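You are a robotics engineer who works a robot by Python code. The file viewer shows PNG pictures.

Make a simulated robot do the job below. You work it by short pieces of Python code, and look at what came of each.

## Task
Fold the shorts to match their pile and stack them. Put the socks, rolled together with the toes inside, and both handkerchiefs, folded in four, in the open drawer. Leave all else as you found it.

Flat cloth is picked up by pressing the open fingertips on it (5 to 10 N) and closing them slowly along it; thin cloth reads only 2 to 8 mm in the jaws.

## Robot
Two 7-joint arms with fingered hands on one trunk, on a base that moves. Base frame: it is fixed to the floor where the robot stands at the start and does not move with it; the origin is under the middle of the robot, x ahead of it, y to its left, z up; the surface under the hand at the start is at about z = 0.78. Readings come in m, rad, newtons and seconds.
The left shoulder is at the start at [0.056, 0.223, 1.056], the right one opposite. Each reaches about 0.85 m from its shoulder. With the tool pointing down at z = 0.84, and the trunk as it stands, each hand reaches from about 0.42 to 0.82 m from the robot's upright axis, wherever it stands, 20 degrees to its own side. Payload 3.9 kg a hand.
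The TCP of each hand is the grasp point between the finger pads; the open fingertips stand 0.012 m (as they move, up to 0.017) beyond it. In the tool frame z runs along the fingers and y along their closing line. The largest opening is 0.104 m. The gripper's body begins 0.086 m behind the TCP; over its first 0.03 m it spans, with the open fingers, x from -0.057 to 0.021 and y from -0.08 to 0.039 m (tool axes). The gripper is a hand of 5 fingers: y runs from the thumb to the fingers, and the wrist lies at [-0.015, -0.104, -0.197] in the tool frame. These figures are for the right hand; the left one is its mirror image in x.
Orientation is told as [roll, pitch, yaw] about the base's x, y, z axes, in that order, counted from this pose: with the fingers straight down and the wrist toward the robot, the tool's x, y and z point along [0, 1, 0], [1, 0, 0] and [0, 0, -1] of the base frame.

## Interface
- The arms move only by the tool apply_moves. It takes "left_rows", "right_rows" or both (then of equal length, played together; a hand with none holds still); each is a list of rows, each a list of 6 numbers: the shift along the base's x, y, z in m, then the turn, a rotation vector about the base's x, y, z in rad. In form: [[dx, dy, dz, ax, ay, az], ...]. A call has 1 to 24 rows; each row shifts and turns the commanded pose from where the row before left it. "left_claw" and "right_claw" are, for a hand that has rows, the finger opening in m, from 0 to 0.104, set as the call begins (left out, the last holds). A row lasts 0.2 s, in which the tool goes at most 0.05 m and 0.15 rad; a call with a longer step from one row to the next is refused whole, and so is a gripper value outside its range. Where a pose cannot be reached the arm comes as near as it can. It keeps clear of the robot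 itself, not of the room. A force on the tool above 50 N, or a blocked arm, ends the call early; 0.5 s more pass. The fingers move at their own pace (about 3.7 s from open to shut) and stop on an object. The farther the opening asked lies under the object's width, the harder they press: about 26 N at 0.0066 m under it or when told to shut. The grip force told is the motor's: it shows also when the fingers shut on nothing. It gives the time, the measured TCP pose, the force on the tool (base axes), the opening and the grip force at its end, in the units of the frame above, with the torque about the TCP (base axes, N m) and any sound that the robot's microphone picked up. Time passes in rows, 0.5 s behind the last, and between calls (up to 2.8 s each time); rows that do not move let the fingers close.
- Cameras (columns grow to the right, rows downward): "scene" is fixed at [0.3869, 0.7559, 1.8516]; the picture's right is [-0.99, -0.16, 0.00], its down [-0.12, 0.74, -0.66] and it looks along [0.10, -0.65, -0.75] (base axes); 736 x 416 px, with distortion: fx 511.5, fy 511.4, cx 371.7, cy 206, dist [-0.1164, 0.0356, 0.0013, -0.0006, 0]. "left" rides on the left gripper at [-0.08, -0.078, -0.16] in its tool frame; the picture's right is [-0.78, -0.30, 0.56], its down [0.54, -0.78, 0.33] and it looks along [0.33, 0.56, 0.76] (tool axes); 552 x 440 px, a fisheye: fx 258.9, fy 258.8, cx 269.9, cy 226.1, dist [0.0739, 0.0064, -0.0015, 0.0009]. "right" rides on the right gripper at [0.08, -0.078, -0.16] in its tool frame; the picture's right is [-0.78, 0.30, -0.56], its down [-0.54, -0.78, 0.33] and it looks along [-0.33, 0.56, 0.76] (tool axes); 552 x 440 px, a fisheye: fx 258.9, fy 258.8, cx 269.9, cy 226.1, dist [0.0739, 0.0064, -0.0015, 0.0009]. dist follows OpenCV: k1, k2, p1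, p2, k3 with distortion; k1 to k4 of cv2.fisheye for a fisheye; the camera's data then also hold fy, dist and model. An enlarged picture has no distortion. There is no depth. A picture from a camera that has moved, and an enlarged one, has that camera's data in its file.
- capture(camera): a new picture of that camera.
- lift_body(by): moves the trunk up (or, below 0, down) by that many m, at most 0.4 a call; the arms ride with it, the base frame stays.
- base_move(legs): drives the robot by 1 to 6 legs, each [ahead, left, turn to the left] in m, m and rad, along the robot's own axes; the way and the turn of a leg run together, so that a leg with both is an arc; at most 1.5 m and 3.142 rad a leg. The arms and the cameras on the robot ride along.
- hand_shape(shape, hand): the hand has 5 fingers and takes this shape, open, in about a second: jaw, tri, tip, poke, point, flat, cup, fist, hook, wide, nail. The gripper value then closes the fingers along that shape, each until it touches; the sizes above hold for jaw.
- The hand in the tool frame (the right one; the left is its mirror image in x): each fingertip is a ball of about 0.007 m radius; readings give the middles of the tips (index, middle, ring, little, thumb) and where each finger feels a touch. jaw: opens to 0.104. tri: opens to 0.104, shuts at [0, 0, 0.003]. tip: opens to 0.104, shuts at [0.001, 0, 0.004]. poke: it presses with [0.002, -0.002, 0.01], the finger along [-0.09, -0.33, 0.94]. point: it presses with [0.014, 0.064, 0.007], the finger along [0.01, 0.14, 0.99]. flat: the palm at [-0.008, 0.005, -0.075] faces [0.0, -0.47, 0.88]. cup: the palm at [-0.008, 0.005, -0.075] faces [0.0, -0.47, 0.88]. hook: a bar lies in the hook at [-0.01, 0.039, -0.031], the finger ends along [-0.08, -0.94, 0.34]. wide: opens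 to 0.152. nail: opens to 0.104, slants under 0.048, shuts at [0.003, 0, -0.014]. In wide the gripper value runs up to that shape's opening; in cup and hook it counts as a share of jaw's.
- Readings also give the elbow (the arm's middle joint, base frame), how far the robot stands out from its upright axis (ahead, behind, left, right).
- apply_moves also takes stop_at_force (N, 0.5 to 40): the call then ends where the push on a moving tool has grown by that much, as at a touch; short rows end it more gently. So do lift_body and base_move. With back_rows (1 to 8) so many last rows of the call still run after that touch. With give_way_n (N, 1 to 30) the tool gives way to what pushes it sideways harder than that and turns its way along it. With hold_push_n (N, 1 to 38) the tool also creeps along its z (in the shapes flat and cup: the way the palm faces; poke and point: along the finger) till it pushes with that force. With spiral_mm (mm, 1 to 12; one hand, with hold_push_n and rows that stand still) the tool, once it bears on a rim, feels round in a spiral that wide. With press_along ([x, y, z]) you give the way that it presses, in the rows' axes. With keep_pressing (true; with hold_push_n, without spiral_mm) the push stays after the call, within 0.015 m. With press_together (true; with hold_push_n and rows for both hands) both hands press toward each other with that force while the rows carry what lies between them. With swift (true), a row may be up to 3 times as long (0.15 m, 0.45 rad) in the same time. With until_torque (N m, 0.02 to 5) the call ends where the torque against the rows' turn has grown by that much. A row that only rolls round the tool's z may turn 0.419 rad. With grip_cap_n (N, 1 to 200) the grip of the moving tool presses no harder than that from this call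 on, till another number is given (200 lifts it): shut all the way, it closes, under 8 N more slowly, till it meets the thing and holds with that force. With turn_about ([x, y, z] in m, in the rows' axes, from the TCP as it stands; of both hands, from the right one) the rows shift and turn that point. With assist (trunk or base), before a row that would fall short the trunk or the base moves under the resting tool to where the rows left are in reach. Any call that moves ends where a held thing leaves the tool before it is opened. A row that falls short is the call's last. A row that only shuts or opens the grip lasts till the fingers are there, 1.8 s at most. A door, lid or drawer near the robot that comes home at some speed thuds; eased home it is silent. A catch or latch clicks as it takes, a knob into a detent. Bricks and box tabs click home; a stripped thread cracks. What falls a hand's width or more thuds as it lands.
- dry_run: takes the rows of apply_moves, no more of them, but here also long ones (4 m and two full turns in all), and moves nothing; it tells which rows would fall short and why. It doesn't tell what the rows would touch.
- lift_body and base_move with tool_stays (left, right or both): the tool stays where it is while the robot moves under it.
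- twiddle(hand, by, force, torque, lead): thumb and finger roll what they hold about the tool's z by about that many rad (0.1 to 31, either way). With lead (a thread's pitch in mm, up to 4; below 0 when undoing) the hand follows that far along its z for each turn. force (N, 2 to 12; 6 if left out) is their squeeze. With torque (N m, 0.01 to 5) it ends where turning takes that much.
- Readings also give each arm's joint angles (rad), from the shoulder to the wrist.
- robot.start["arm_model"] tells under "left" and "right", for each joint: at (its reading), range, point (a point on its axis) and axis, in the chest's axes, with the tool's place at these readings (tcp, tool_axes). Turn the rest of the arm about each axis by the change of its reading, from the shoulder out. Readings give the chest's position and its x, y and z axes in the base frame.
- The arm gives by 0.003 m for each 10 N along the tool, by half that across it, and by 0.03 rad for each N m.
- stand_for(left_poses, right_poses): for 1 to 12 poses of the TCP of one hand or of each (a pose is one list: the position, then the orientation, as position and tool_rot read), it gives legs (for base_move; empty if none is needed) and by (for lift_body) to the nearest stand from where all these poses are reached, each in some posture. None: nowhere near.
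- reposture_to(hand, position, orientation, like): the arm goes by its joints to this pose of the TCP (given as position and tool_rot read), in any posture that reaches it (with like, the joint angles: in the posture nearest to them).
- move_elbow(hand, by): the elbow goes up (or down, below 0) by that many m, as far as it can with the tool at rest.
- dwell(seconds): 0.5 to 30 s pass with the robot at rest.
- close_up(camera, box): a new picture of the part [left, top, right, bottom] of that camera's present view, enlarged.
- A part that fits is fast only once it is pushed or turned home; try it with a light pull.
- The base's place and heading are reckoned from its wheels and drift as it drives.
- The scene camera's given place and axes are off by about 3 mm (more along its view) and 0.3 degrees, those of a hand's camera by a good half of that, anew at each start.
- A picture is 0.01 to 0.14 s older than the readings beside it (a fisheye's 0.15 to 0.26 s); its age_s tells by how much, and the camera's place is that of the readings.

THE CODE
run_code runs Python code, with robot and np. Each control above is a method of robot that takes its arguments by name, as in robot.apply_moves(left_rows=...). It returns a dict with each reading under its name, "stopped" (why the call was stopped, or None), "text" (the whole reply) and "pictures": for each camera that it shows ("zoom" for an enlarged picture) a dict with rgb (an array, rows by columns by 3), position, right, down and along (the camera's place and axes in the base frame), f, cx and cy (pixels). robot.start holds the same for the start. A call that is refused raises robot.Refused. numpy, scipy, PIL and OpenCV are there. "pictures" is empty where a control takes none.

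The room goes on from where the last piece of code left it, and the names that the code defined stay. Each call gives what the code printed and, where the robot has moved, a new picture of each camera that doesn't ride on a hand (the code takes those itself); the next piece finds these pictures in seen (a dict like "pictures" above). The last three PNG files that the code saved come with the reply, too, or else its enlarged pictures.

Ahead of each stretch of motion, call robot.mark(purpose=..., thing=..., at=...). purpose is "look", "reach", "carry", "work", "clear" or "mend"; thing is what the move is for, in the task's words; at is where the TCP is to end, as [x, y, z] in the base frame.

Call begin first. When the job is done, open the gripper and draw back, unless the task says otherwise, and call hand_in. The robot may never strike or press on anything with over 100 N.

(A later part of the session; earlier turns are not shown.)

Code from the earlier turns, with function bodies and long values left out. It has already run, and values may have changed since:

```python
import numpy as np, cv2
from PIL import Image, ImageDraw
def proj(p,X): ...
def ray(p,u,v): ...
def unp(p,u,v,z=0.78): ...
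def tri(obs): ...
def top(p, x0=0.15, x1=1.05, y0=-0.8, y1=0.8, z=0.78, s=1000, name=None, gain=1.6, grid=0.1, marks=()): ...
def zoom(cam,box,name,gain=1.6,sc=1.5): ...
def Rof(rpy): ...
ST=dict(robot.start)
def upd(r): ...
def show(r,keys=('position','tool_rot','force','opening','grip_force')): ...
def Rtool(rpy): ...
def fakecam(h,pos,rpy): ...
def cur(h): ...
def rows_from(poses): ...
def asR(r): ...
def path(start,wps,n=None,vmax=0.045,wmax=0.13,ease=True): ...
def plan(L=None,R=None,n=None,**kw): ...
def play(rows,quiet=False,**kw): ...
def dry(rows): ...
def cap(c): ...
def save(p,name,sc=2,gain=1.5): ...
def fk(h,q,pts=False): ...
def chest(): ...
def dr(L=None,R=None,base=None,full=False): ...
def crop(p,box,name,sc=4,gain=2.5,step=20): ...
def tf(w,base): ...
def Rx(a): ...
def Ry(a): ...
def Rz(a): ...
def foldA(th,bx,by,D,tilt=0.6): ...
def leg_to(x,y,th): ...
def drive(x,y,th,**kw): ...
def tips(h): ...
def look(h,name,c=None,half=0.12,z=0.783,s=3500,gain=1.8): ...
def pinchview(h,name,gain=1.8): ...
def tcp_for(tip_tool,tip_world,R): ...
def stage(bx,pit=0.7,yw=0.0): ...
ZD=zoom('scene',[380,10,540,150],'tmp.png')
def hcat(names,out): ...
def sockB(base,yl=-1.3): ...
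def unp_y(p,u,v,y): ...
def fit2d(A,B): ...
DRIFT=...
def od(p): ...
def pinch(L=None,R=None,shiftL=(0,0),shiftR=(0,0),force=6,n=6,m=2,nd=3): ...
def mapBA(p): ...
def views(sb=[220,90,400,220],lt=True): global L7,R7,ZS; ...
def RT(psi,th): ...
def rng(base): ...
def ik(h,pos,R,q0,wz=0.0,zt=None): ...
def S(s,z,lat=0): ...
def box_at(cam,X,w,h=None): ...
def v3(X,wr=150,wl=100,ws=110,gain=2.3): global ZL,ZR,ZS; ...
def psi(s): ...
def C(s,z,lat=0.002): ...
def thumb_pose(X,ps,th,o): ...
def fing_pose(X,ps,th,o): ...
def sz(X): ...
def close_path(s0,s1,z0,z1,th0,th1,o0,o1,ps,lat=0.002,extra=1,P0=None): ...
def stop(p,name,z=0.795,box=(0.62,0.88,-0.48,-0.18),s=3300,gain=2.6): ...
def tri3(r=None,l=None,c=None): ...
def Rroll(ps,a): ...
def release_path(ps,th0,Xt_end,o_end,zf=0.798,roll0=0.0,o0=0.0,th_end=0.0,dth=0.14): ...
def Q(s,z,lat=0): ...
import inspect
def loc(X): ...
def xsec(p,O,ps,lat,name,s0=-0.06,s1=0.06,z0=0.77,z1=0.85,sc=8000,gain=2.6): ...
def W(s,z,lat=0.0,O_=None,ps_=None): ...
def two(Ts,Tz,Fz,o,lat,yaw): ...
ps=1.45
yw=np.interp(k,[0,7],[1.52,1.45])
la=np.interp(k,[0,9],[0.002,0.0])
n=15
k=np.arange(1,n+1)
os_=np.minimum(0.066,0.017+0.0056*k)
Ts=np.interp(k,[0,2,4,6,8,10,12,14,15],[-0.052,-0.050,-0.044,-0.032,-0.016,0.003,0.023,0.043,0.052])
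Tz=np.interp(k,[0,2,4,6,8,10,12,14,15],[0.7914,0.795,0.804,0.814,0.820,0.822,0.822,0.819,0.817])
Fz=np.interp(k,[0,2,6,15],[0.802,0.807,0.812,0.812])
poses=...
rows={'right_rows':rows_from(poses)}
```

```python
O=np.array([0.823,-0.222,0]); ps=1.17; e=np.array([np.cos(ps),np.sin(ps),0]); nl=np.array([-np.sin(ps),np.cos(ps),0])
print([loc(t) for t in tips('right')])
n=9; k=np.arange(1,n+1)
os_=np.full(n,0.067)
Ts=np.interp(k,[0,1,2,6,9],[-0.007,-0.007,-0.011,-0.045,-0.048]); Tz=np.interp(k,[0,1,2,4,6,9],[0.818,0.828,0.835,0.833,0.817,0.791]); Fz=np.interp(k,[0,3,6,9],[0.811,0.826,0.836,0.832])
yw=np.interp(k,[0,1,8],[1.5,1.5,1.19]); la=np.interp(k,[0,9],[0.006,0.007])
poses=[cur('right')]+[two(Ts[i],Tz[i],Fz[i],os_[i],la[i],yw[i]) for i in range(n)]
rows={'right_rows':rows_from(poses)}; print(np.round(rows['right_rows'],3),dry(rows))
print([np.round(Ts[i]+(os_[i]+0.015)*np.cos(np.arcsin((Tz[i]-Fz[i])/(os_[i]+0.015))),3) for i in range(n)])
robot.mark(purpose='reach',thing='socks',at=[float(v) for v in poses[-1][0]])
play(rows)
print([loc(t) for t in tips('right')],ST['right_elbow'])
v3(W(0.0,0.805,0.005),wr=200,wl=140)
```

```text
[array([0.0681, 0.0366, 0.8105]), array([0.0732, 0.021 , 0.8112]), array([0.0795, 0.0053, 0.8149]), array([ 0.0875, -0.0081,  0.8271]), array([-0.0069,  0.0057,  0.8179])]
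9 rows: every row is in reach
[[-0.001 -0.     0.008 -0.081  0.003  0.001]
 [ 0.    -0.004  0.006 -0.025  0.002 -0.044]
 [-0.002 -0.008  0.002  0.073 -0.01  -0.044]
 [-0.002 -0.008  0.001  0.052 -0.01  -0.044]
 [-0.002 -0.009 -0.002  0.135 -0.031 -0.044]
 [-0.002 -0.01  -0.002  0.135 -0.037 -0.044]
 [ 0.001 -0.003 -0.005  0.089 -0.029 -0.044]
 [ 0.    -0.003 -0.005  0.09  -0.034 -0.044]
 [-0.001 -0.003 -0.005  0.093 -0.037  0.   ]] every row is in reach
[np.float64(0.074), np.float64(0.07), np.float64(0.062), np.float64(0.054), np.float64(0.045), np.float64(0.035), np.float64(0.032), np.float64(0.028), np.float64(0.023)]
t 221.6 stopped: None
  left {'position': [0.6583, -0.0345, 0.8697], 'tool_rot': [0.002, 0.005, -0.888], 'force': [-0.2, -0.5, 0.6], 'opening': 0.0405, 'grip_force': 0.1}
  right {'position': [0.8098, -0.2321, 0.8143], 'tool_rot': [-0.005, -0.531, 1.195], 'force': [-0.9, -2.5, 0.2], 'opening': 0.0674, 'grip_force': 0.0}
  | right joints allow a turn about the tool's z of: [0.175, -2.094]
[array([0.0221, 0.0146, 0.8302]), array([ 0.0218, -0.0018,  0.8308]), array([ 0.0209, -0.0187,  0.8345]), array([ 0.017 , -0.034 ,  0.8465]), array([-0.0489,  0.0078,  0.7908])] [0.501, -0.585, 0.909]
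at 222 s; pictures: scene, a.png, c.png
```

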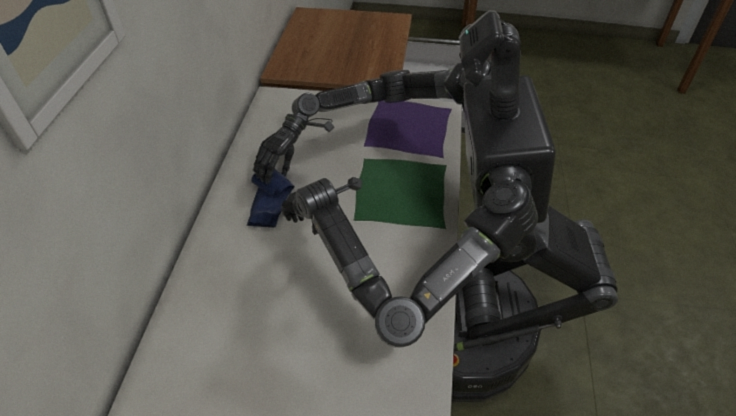

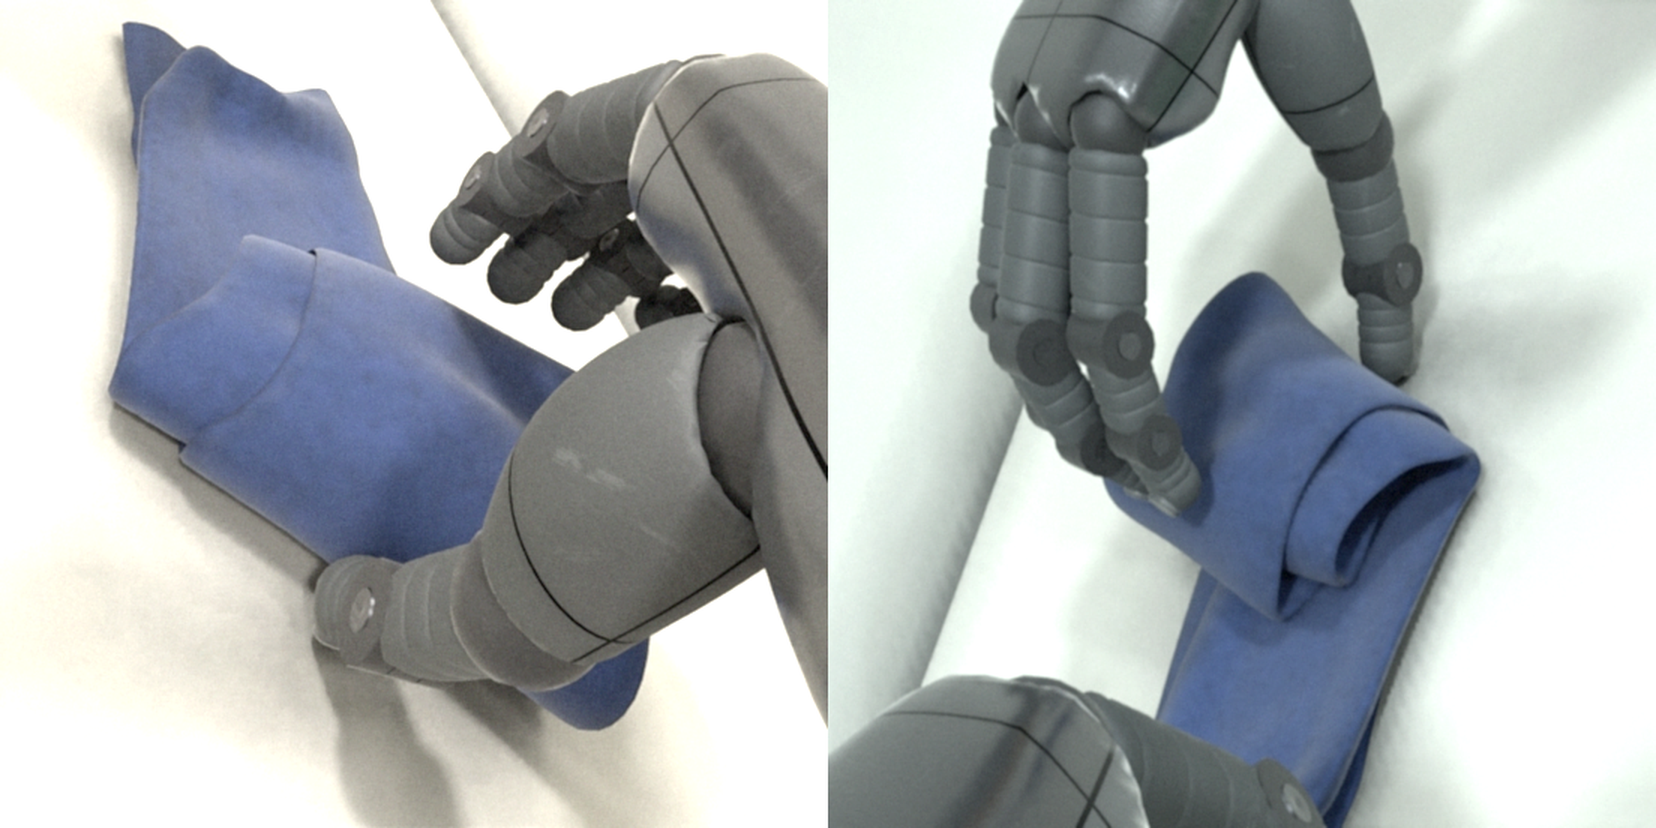

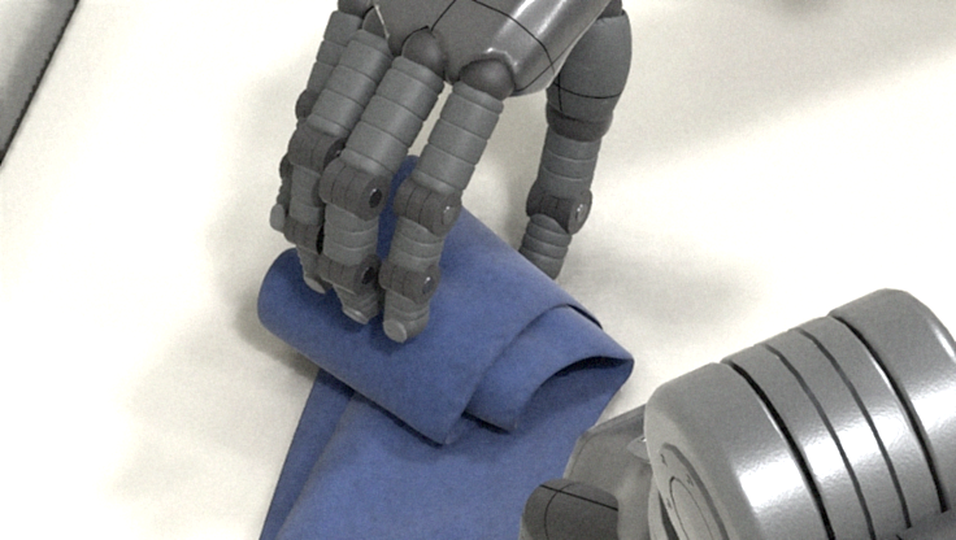

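```python
for nm,kw in dict(Arear=dict(r=(181,455),l=(1450,432),c=(603,328)),Brear=dict(r=(109,390),l=(1480,463),c=(633,362)),Afront=dict(l=(1282,617),c=(443,442)),Bfront=dict(l=(1340,583),c=(512,430))).items():
    _,X,er=tri3(**kw); print(nm,X,loc(X),er)
top(od(cap('scene')),x0=0.70,x1=0.94,y0=-0.36,y1=-0.04,z=0.80,s=2600,name='t.png',grid=0.02,gain=2.5,marks=tips('right'))
Z=zoom('left',box_at('left',W(0.0,0.80,0.05),60),'a.png',gain=5,sc=1.5)
```

```text
Arear [ 0.768 -0.237  0.789] [-0.0353  0.0448  0.789 ] [array([ 5.2, -1.3]), array([ 0.1, -8.9]), array([0.5, 9.1])]
Brear [ 0.754 -0.224  0.788] [-0.0288  0.0628  0.788 ] [array([ 3.8, -1.1]), array([ 0.1, -7.5]), array([0.3, 7.2])]
Afront [ 0.806 -0.177  0.793] [0.0348 0.0332 0.793 ] [array([-2. , -4.5]), array([0.6, 4.7])]
Bfront [ 0.784 -0.184  0.796] [0.0198 0.0507 0.796 ] [array([-1.4, -3.3]), array([0.4, 3.3])]
a.png (552, 552, 3) 1.5
at 222 s; pictures: t.png, a.png
```

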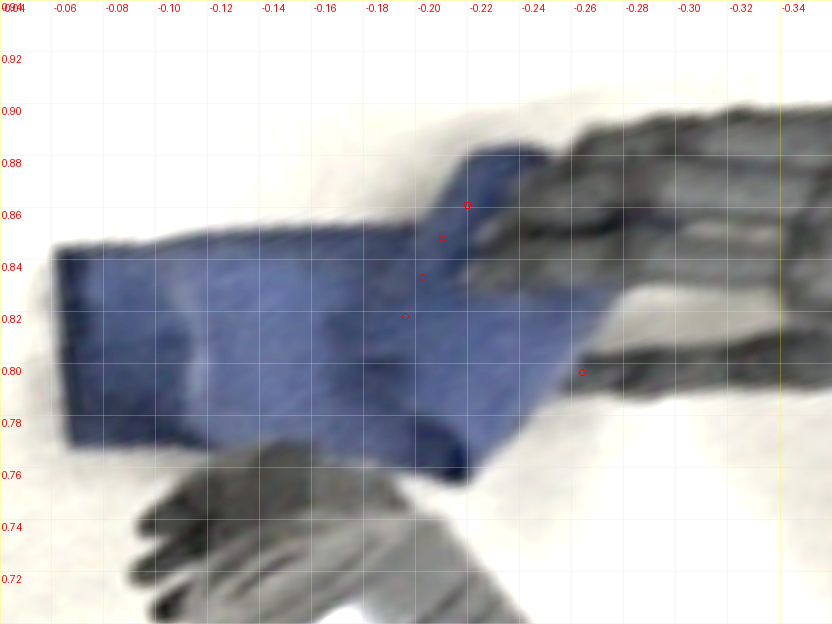

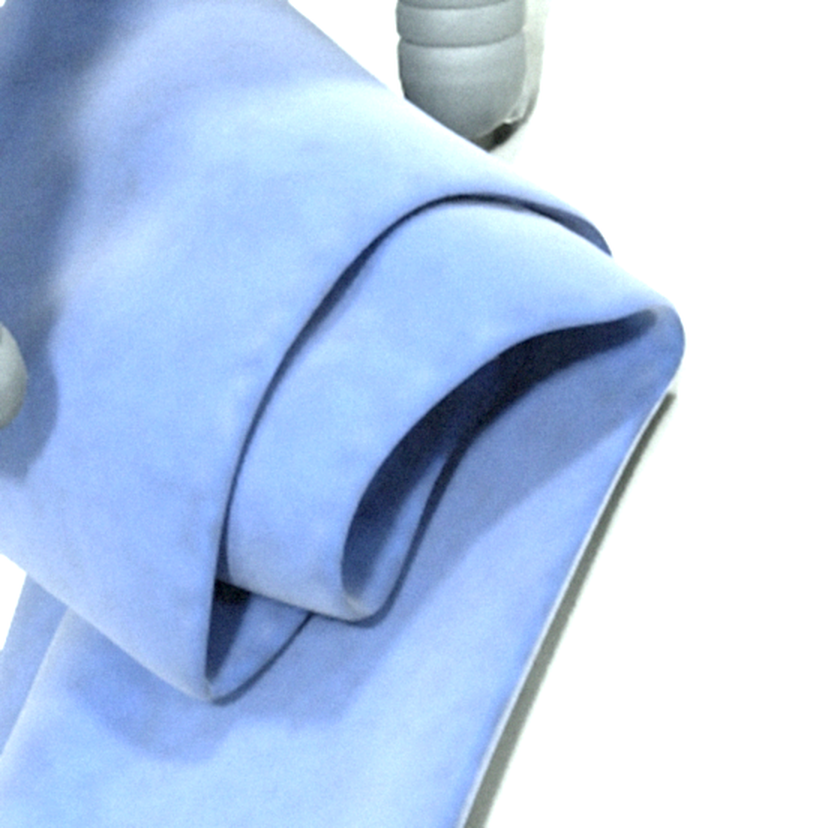

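```python
n=12; k=np.arange(1,n+1)
os_=np.maximum(0.002,0.067-0.0056*k)
Ts=np.interp(k,[0,4,12],[-0.049,-0.042,-0.035]); Tz=np.interp(k,[0,7,12],[0.7908,0.7905,0.7945]); Fz=np.interp(k,[0,2,5,8,12],[0.830,0.818,0.809,0.805,0.801])
poses=[cur('right')]+[two(Ts[i],Tz[i],Fz[i],os_[i],0.007,1.19) for i in range(n)]
rows={'right_rows':rows_from(poses)}; print(dry(rows))
robot.mark(purpose='work',thing='socks',at=[float(v) for v in poses[-1][0]])
play(rows,right_claw=0.0)
print([loc(t) for t in tips('right')],ST['right_elbow'])
v3(W(-0.01,0.805,0.005),wr=190,wl=120)
p0,_=cur('right')
wp=[(p0+[0.002,0.004,0.026],RT(1.25,0.0)),((0.802,-0.22,0.842),RT(1.40,0.35)),((0.801,-0.185,0.832),RT(1.55,0.58)),((0.80,-0.152,0.815),RT(1.62,0.6))]
rows=plan(R=wp,L=[((0.60,0.09,0.88),RT(-0.888,0))],vmax=0.013,wmax=0.13); print(len(rows['right_rows']),dry(rows))
```

```text
12 rows: every row is in reach
every row is in reach
t 224.4 stopped: None
  left {'position': [0.658, -0.0343, 0.8697], 'tool_rot': [0.002, 0.004, -0.888], 'force': [0.1, -0.7, 0.5], 'opening': 0.0405, 'grip_force': 0.0}
  right {'position': [0.8061, -0.2454, 0.8041], 'tool_rot': [-0.005, -0.396, 1.187], 'force': [0.3, -0.7, 5.5], 'opening': 0.0015, 'grip_force': 26.0}
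  | right joints allow a turn about the tool's z of: [0.349, -1.571]
[array([-0.0194,  0.0136,  0.8024]), array([-0.0196, -0.0035,  0.8017]), array([-0.0252, -0.0229,  0.8029]), array([-0.0303, -0.036 ,  0.8164]), array([-0.0417,  0.0065,  0.7935])] [0.509, -0.59, 0.929]
13 rows: every row is in reach
13 every row is in reach
at 225 s; pictures: scene, a.png, c.png
```

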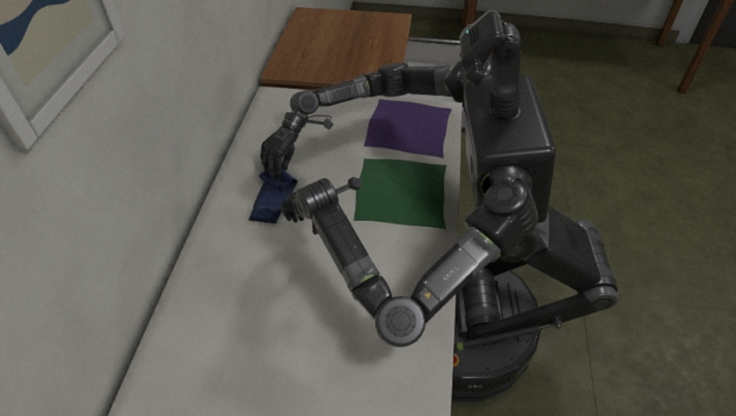

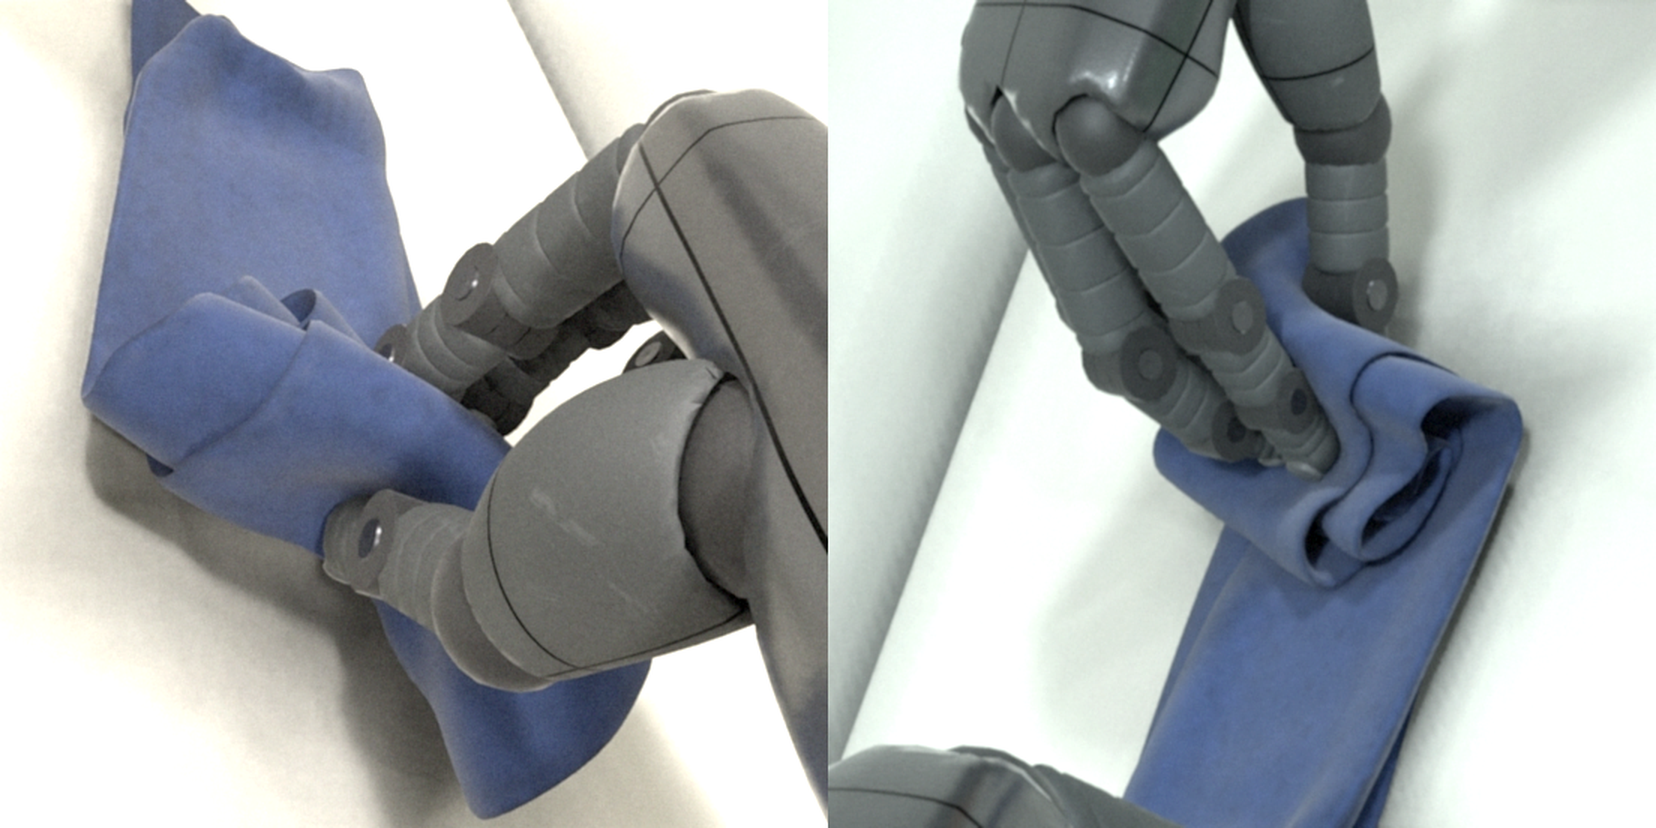

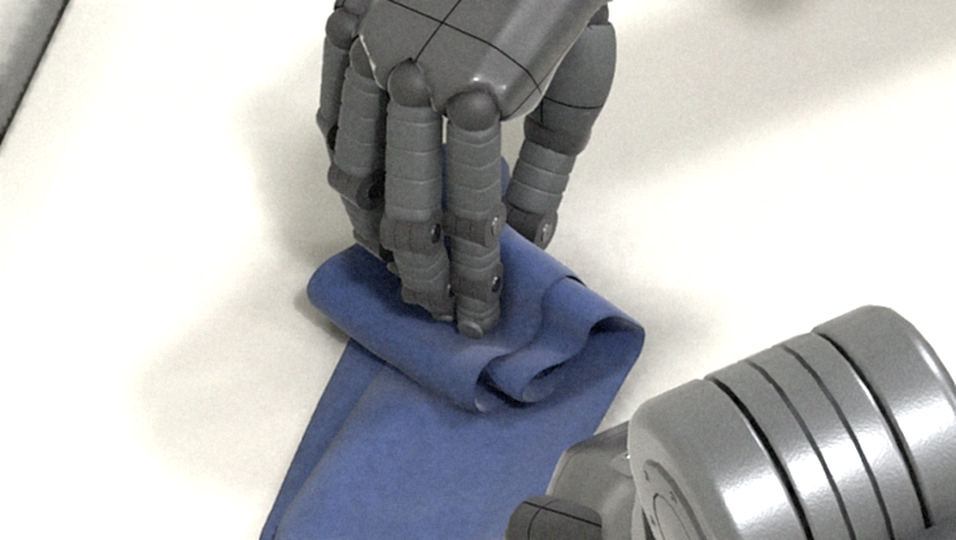

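```python
p0,_=cur('right')
wp=[(p0+[0.001,0.002,0.026],RT(1.25,0.0)),((0.803,-0.228,0.842),RT(1.42,0.4)),((0.801,-0.208,0.840),RT(1.58,0.72))]
rows=plan(R=wp,L=[((0.60,0.09,0.88),RT(-0.888,0))],vmax=0.016,wmax=0.13); d_=dry(rows)
if 'every row' in str(d_):
    robot.mark(purpose='work',thing='socks',at=[0.80,-0.165,0.815])
    play(rows)
    print(tips('right').round(3),ST['right_elbow'])
    v3(np.array([0.80,-0.2,0.815]),wr=200,wl=110)
    top(od(cap('scene')),x0=0.70,x1=0.94,y0=-0.36,y1=-0.04,z=0.787,s=2600,name='t.png',grid=0.02,gain=2.5,marks=tips('right'))
```

```text
11 rows: every row is in reach
t 228.1 stopped: None
  left {'position': [0.6, 0.0899, 0.8798], 'tool_rot': [-0.002, 0.002, -0.888], 'force': [0.0, -0.4, 0.4], 'opening': 0.0405, 'grip_force': 0.1}
  right {'position': [0.8015, -0.2078, 0.8374], 'tool_rot': [0.007, 0.728, 1.585], 'force': [1.1, 2.6, 0.4], 'opening': 0.0, 'grip_force': 26.0}
  | left joints allow a turn about the tool's z of: [2.967, -2.967]
  | right joints allow a turn about the tool's z of: [2.443, 0.0]
[[ 0.795 -0.208  0.83 ]
 [ 0.807 -0.208  0.832]
 [ 0.829 -0.209  0.84 ]
 [ 0.844 -0.198  0.845]
 [ 0.799 -0.223  0.846]] [0.575, -0.343, 1.052]
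at 233 s; pictures: scene, a.png, c.png, t.png
```

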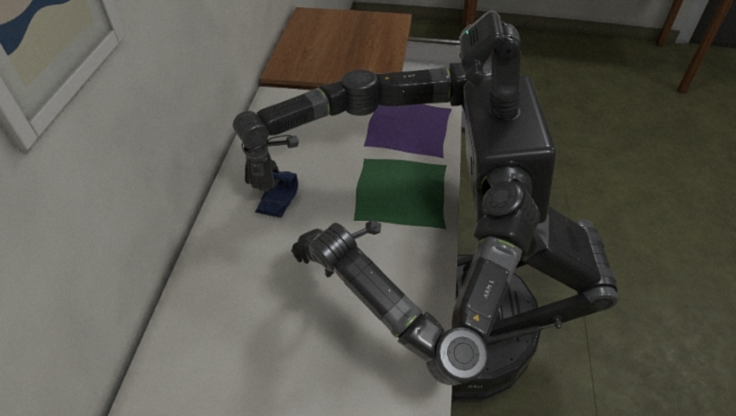

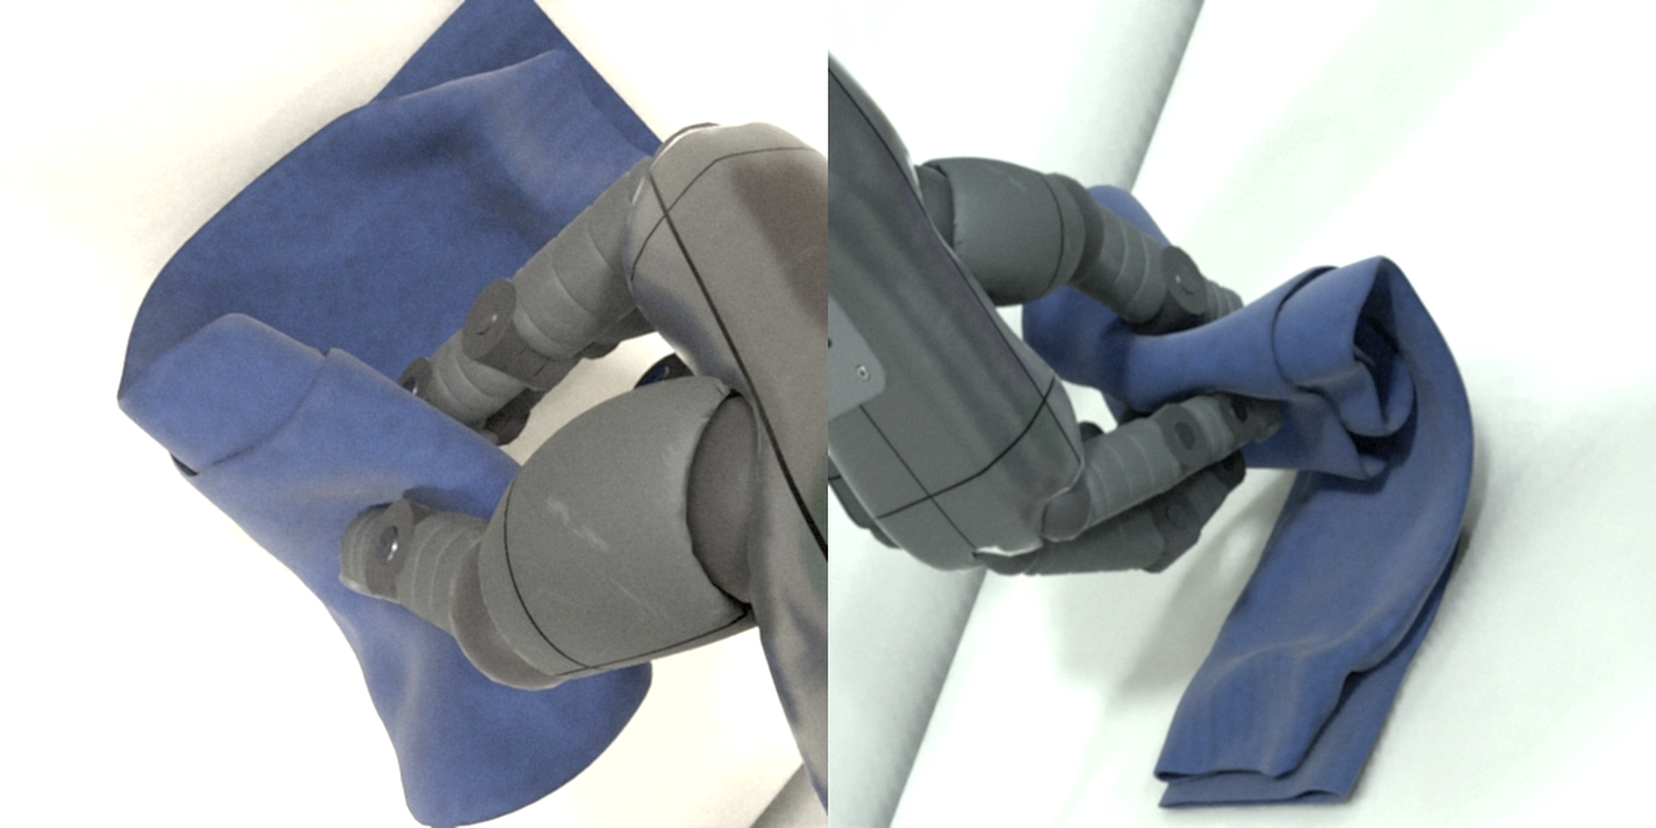

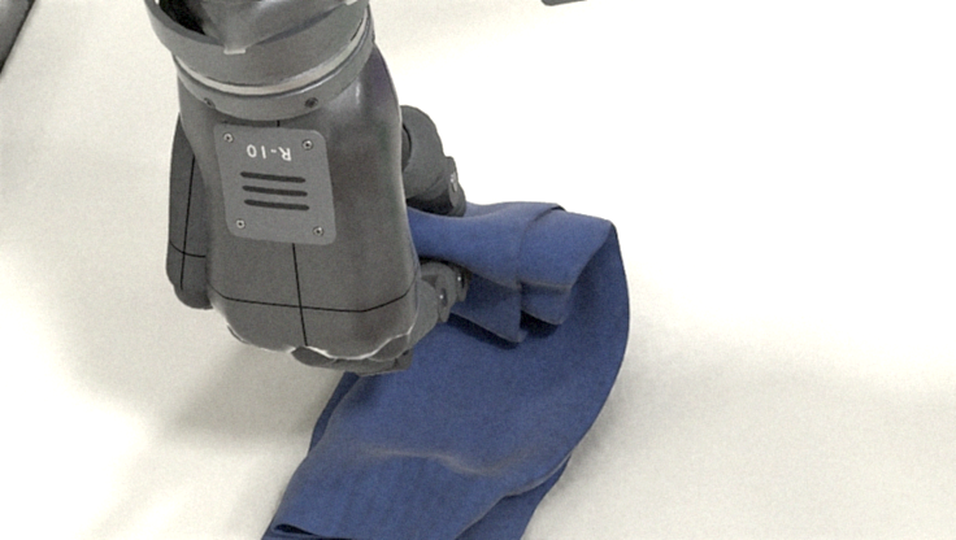

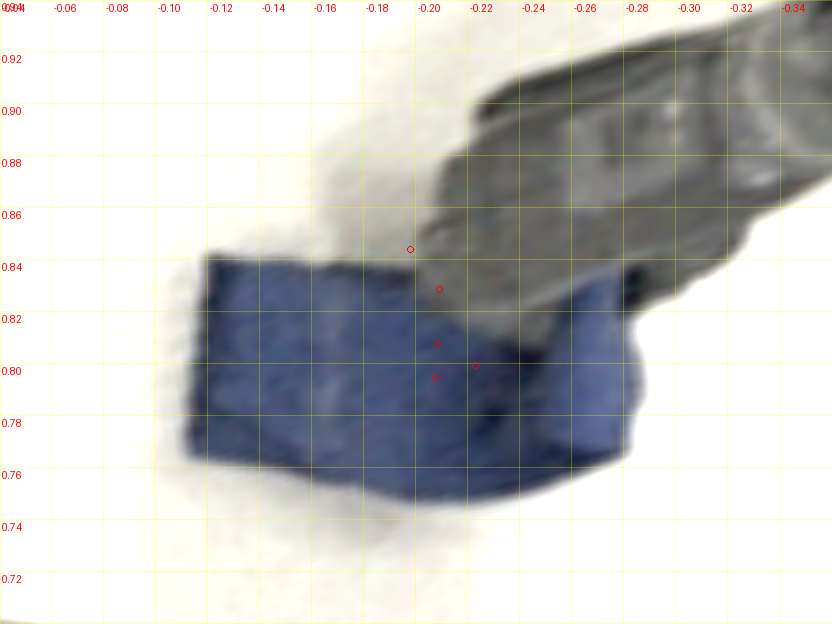

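```python
p0,_=cur('right')
seq=[(0.005,-0.003,0.73),(0.012,-0.007,0.72),(0.020,-0.012,0.70),(0.028,-0.016,0.68),(0.036,-0.020,0.65)]
poses=[cur('right')]+[(p0+[-0.0008*(i+1),a,b],RT(1.57,t)) for i,(a,b,t) in enumerate(seq)]
rows={'right_rows':rows_from(poses)}; d_=dry(rows)
robot.mark(purpose='work',thing='socks',at=[float(v) for v in poses[-1][0]])
play(rows,right_claw=0.014)
print(tips('right').round(3),ST['right_elbow'])
v3(np.array([0.79,-0.17,0.805]),wr=200,wl=100)
```

```text
5 rows: every row is in reach
t 237.9 stopped: None
  left {'position': [0.5998, 0.0901, 0.8799], 'tool_rot': [-0.002, 0.002, -0.888], 'force': [0.1, -0.6, 0.3], 'opening': 0.0405, 'grip_force': 0.1}
  right {'position': [0.7971, -0.1714, 0.8173], 'tool_rot': [0.0, 0.649, 1.567], 'force': [1.0, 2.2, 0.4], 'opening': 0.0158, 'grip_force': 7.7}
  | right joints allow a turn about the tool's z of: [2.269, 0.0]
[[ 0.791 -0.16   0.807]
 [ 0.808 -0.161  0.806]
 [ 0.824 -0.161  0.81 ]
 [ 0.841 -0.152  0.819]
 [ 0.797 -0.178  0.821]] [0.569, -0.321, 1.042]
at 238 s; pictures: scene, a.png, c.png
```

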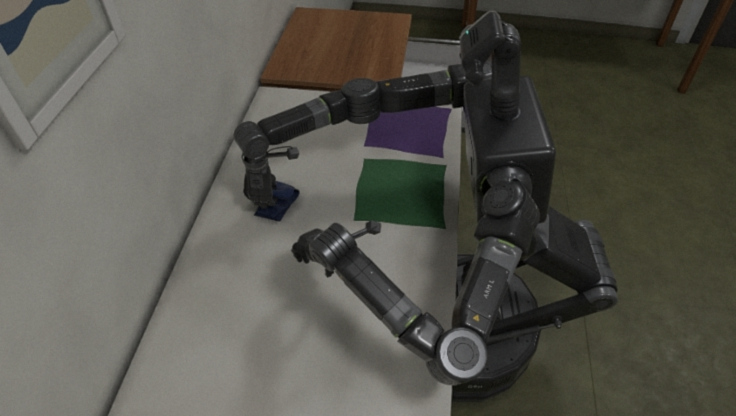

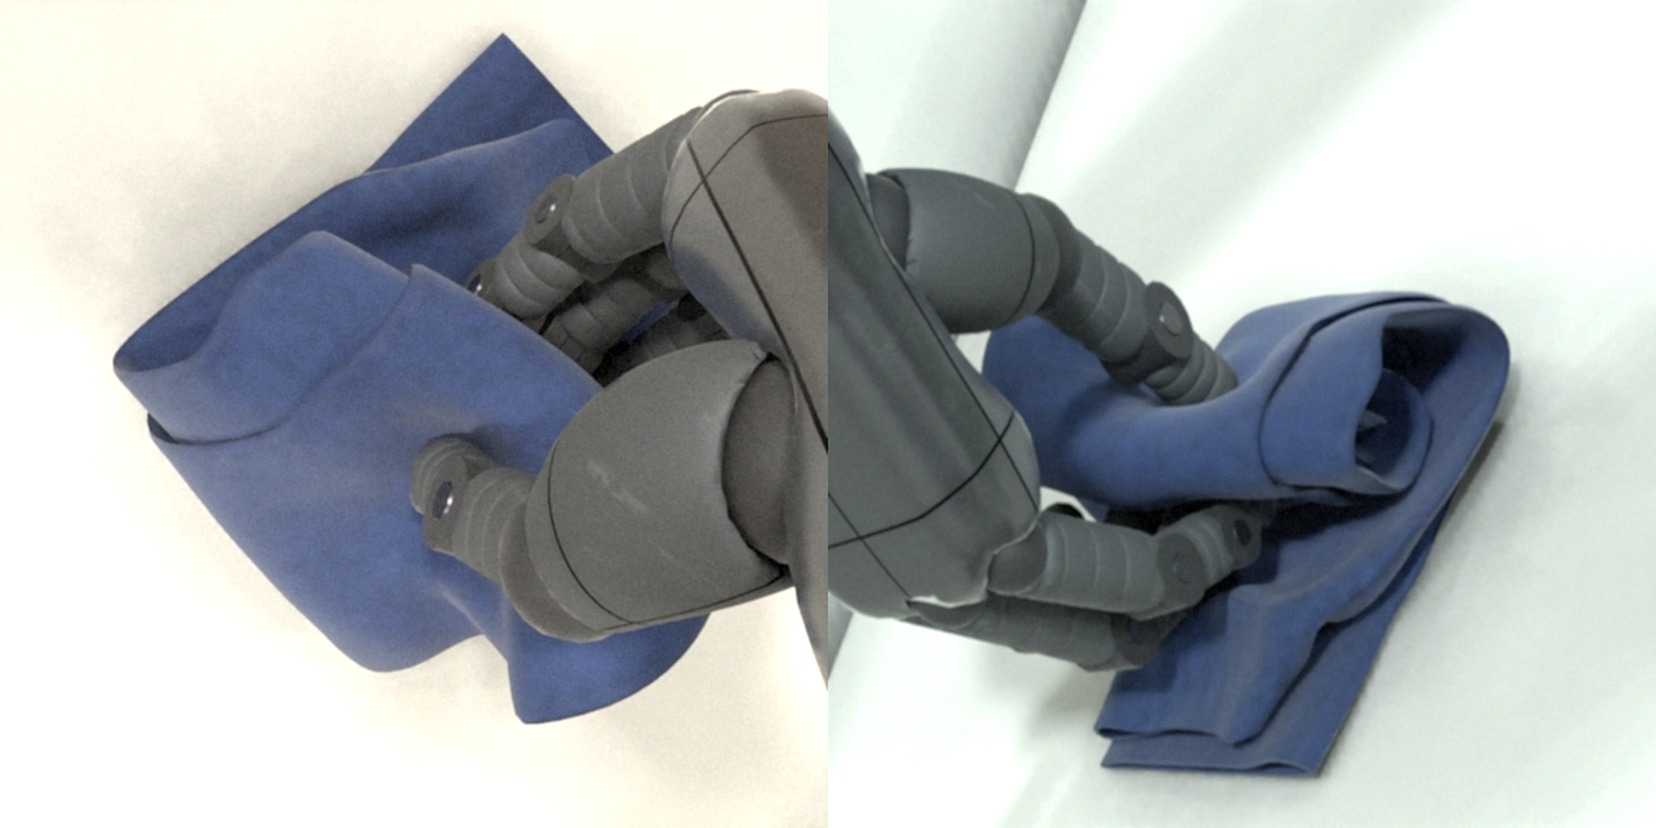

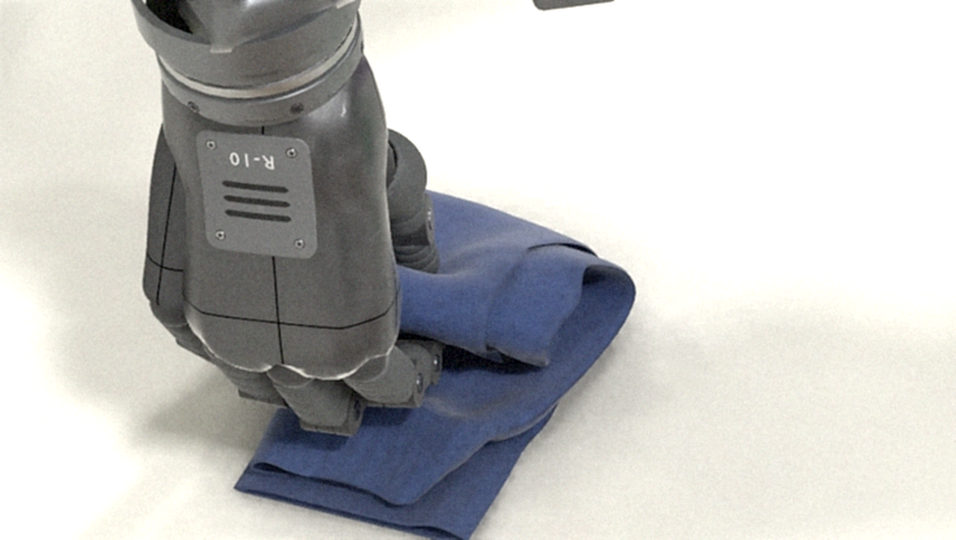

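```python
X0=tips('right')[4]; Xe=np.array([X0[0]+0.001,X0[1]+0.002,0.817])
rows=release_path(1.57,0.65,Xe,0.062,zf=0.809,o0=0.016,th_end=-0.02,dth=0.13)
d_=dry(rows)
robot.mark(purpose='work',thing='socks',at=[0.798,-0.138,0.82])
play(rows,right_claw=0.062)
print(tips('right').round(3),ST['right_elbow'])
v3(np.array([0.79,-0.17,0.805]),wr=200,wl=100)
top(cap('right'),x0=0.70,x1=0.92,y0=-0.30,y1=-0.04,z=0.80,s=2600,name='t.png',grid=0.02,gain=2,marks=tips('right'))
```

```text
9 rows: every row is in reach
t 240.0 stopped: None
  left {'position': [0.5998, 0.0902, 0.8798], 'tool_rot': [-0.002, 0.002, -0.887], 'force': [0.2, -0.6, 0.5], 'opening': 0.0405, 'grip_force': 0.0}
  right {'position': [0.7971, -0.1375, 0.8209], 'tool_rot': [-0.002, -0.021, 1.571], 'force': [-0.1, -0.2, -0.2], 'opening': 0.0622, 'grip_force': 0.0}
  | right joints allow a turn about the tool's z of: [2.793, -0.349]
[[ 0.792 -0.099  0.818]
 [ 0.808 -0.101  0.817]
 [ 0.825 -0.1    0.822]
 [ 0.84  -0.098  0.834]
 [ 0.797 -0.178  0.817]] [0.578, -0.441, 0.989]
at 240 s; pictures: scene, a.png, c.png, t.png
```

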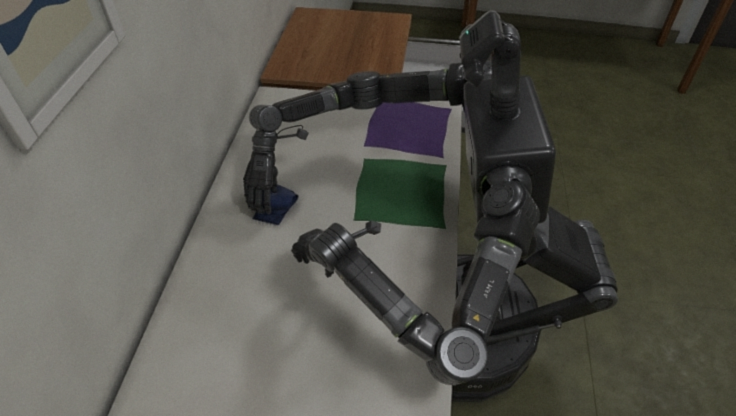

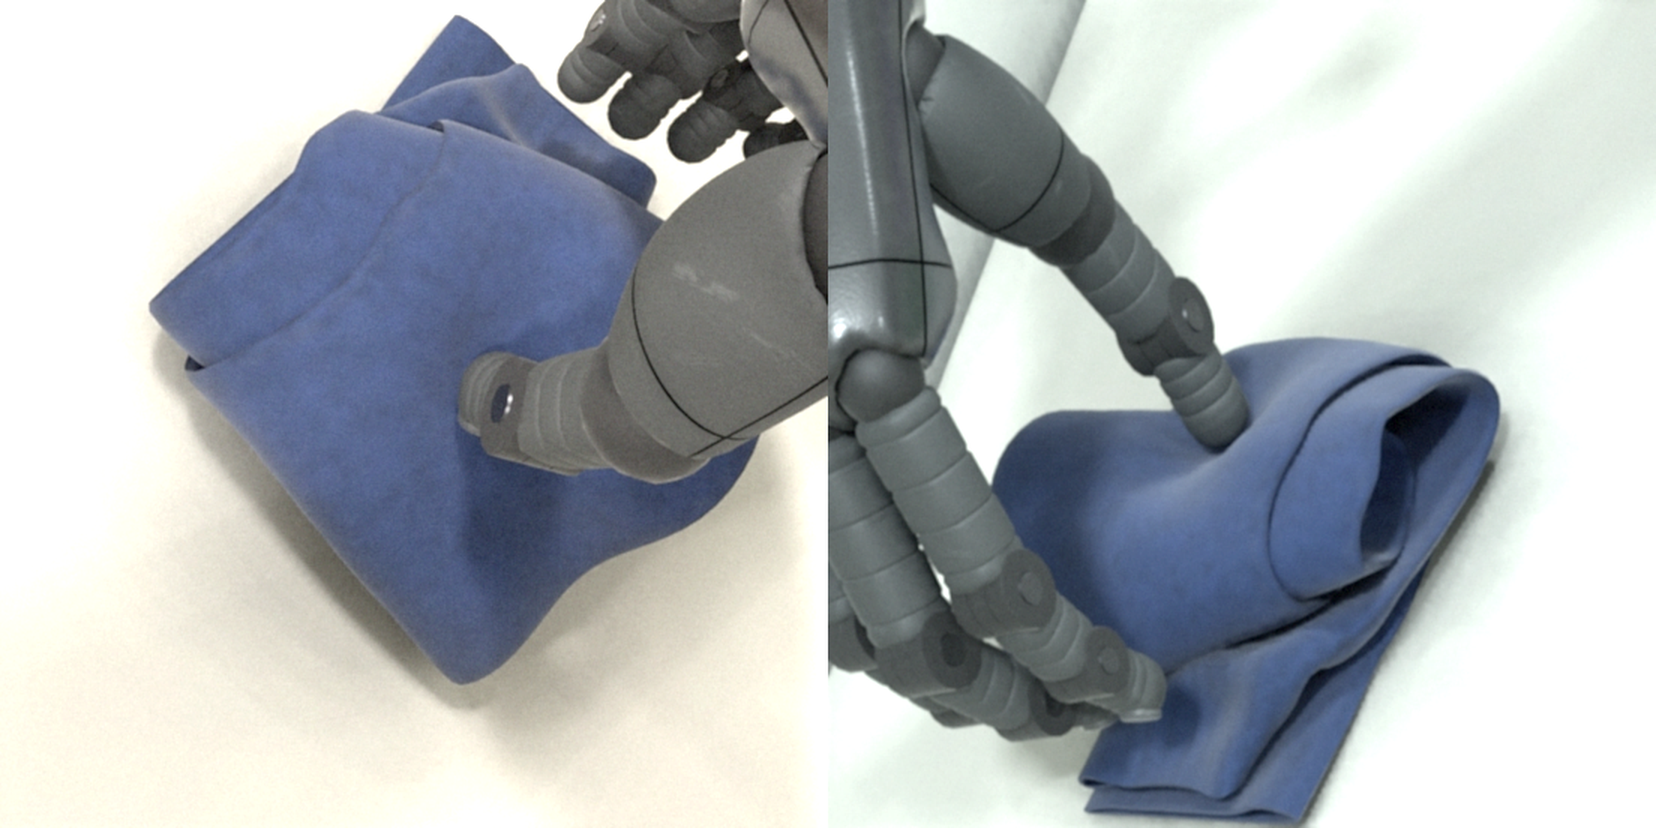

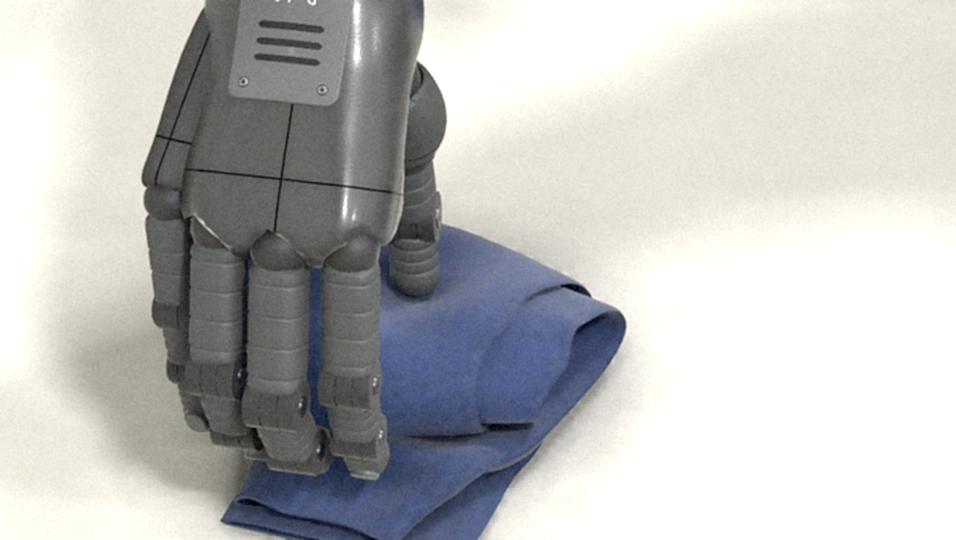

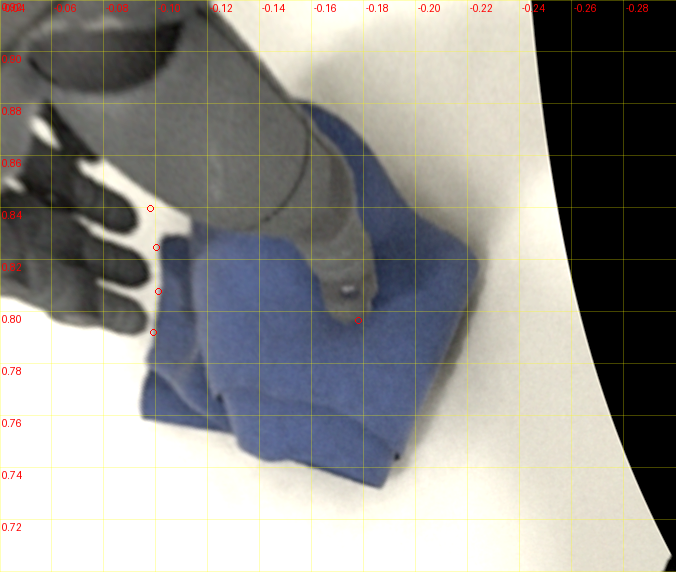

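```python
print(ZD['rgb'].shape, ZD['f'])
im=(255*np.clip(ZD['rgb']/255.*2.6,0,1)**0.8).astype(np.uint8); Image.fromarray(im).resize((1472,832),Image.LANCZOS).save('a.png')
ZD2=zoom('scene',[360,0,520,110],'c.png',gain=2.6,sc=2)
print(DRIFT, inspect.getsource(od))
```

```text
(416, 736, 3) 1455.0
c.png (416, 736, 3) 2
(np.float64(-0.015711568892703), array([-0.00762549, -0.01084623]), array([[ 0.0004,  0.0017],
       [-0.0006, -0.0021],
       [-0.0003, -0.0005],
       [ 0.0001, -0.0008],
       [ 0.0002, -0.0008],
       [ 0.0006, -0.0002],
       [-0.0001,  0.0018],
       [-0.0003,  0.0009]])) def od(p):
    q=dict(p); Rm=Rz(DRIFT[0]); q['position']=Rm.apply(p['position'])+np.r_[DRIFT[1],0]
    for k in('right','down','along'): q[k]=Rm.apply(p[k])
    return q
at 240 s; pictures: a.png, c.png
```

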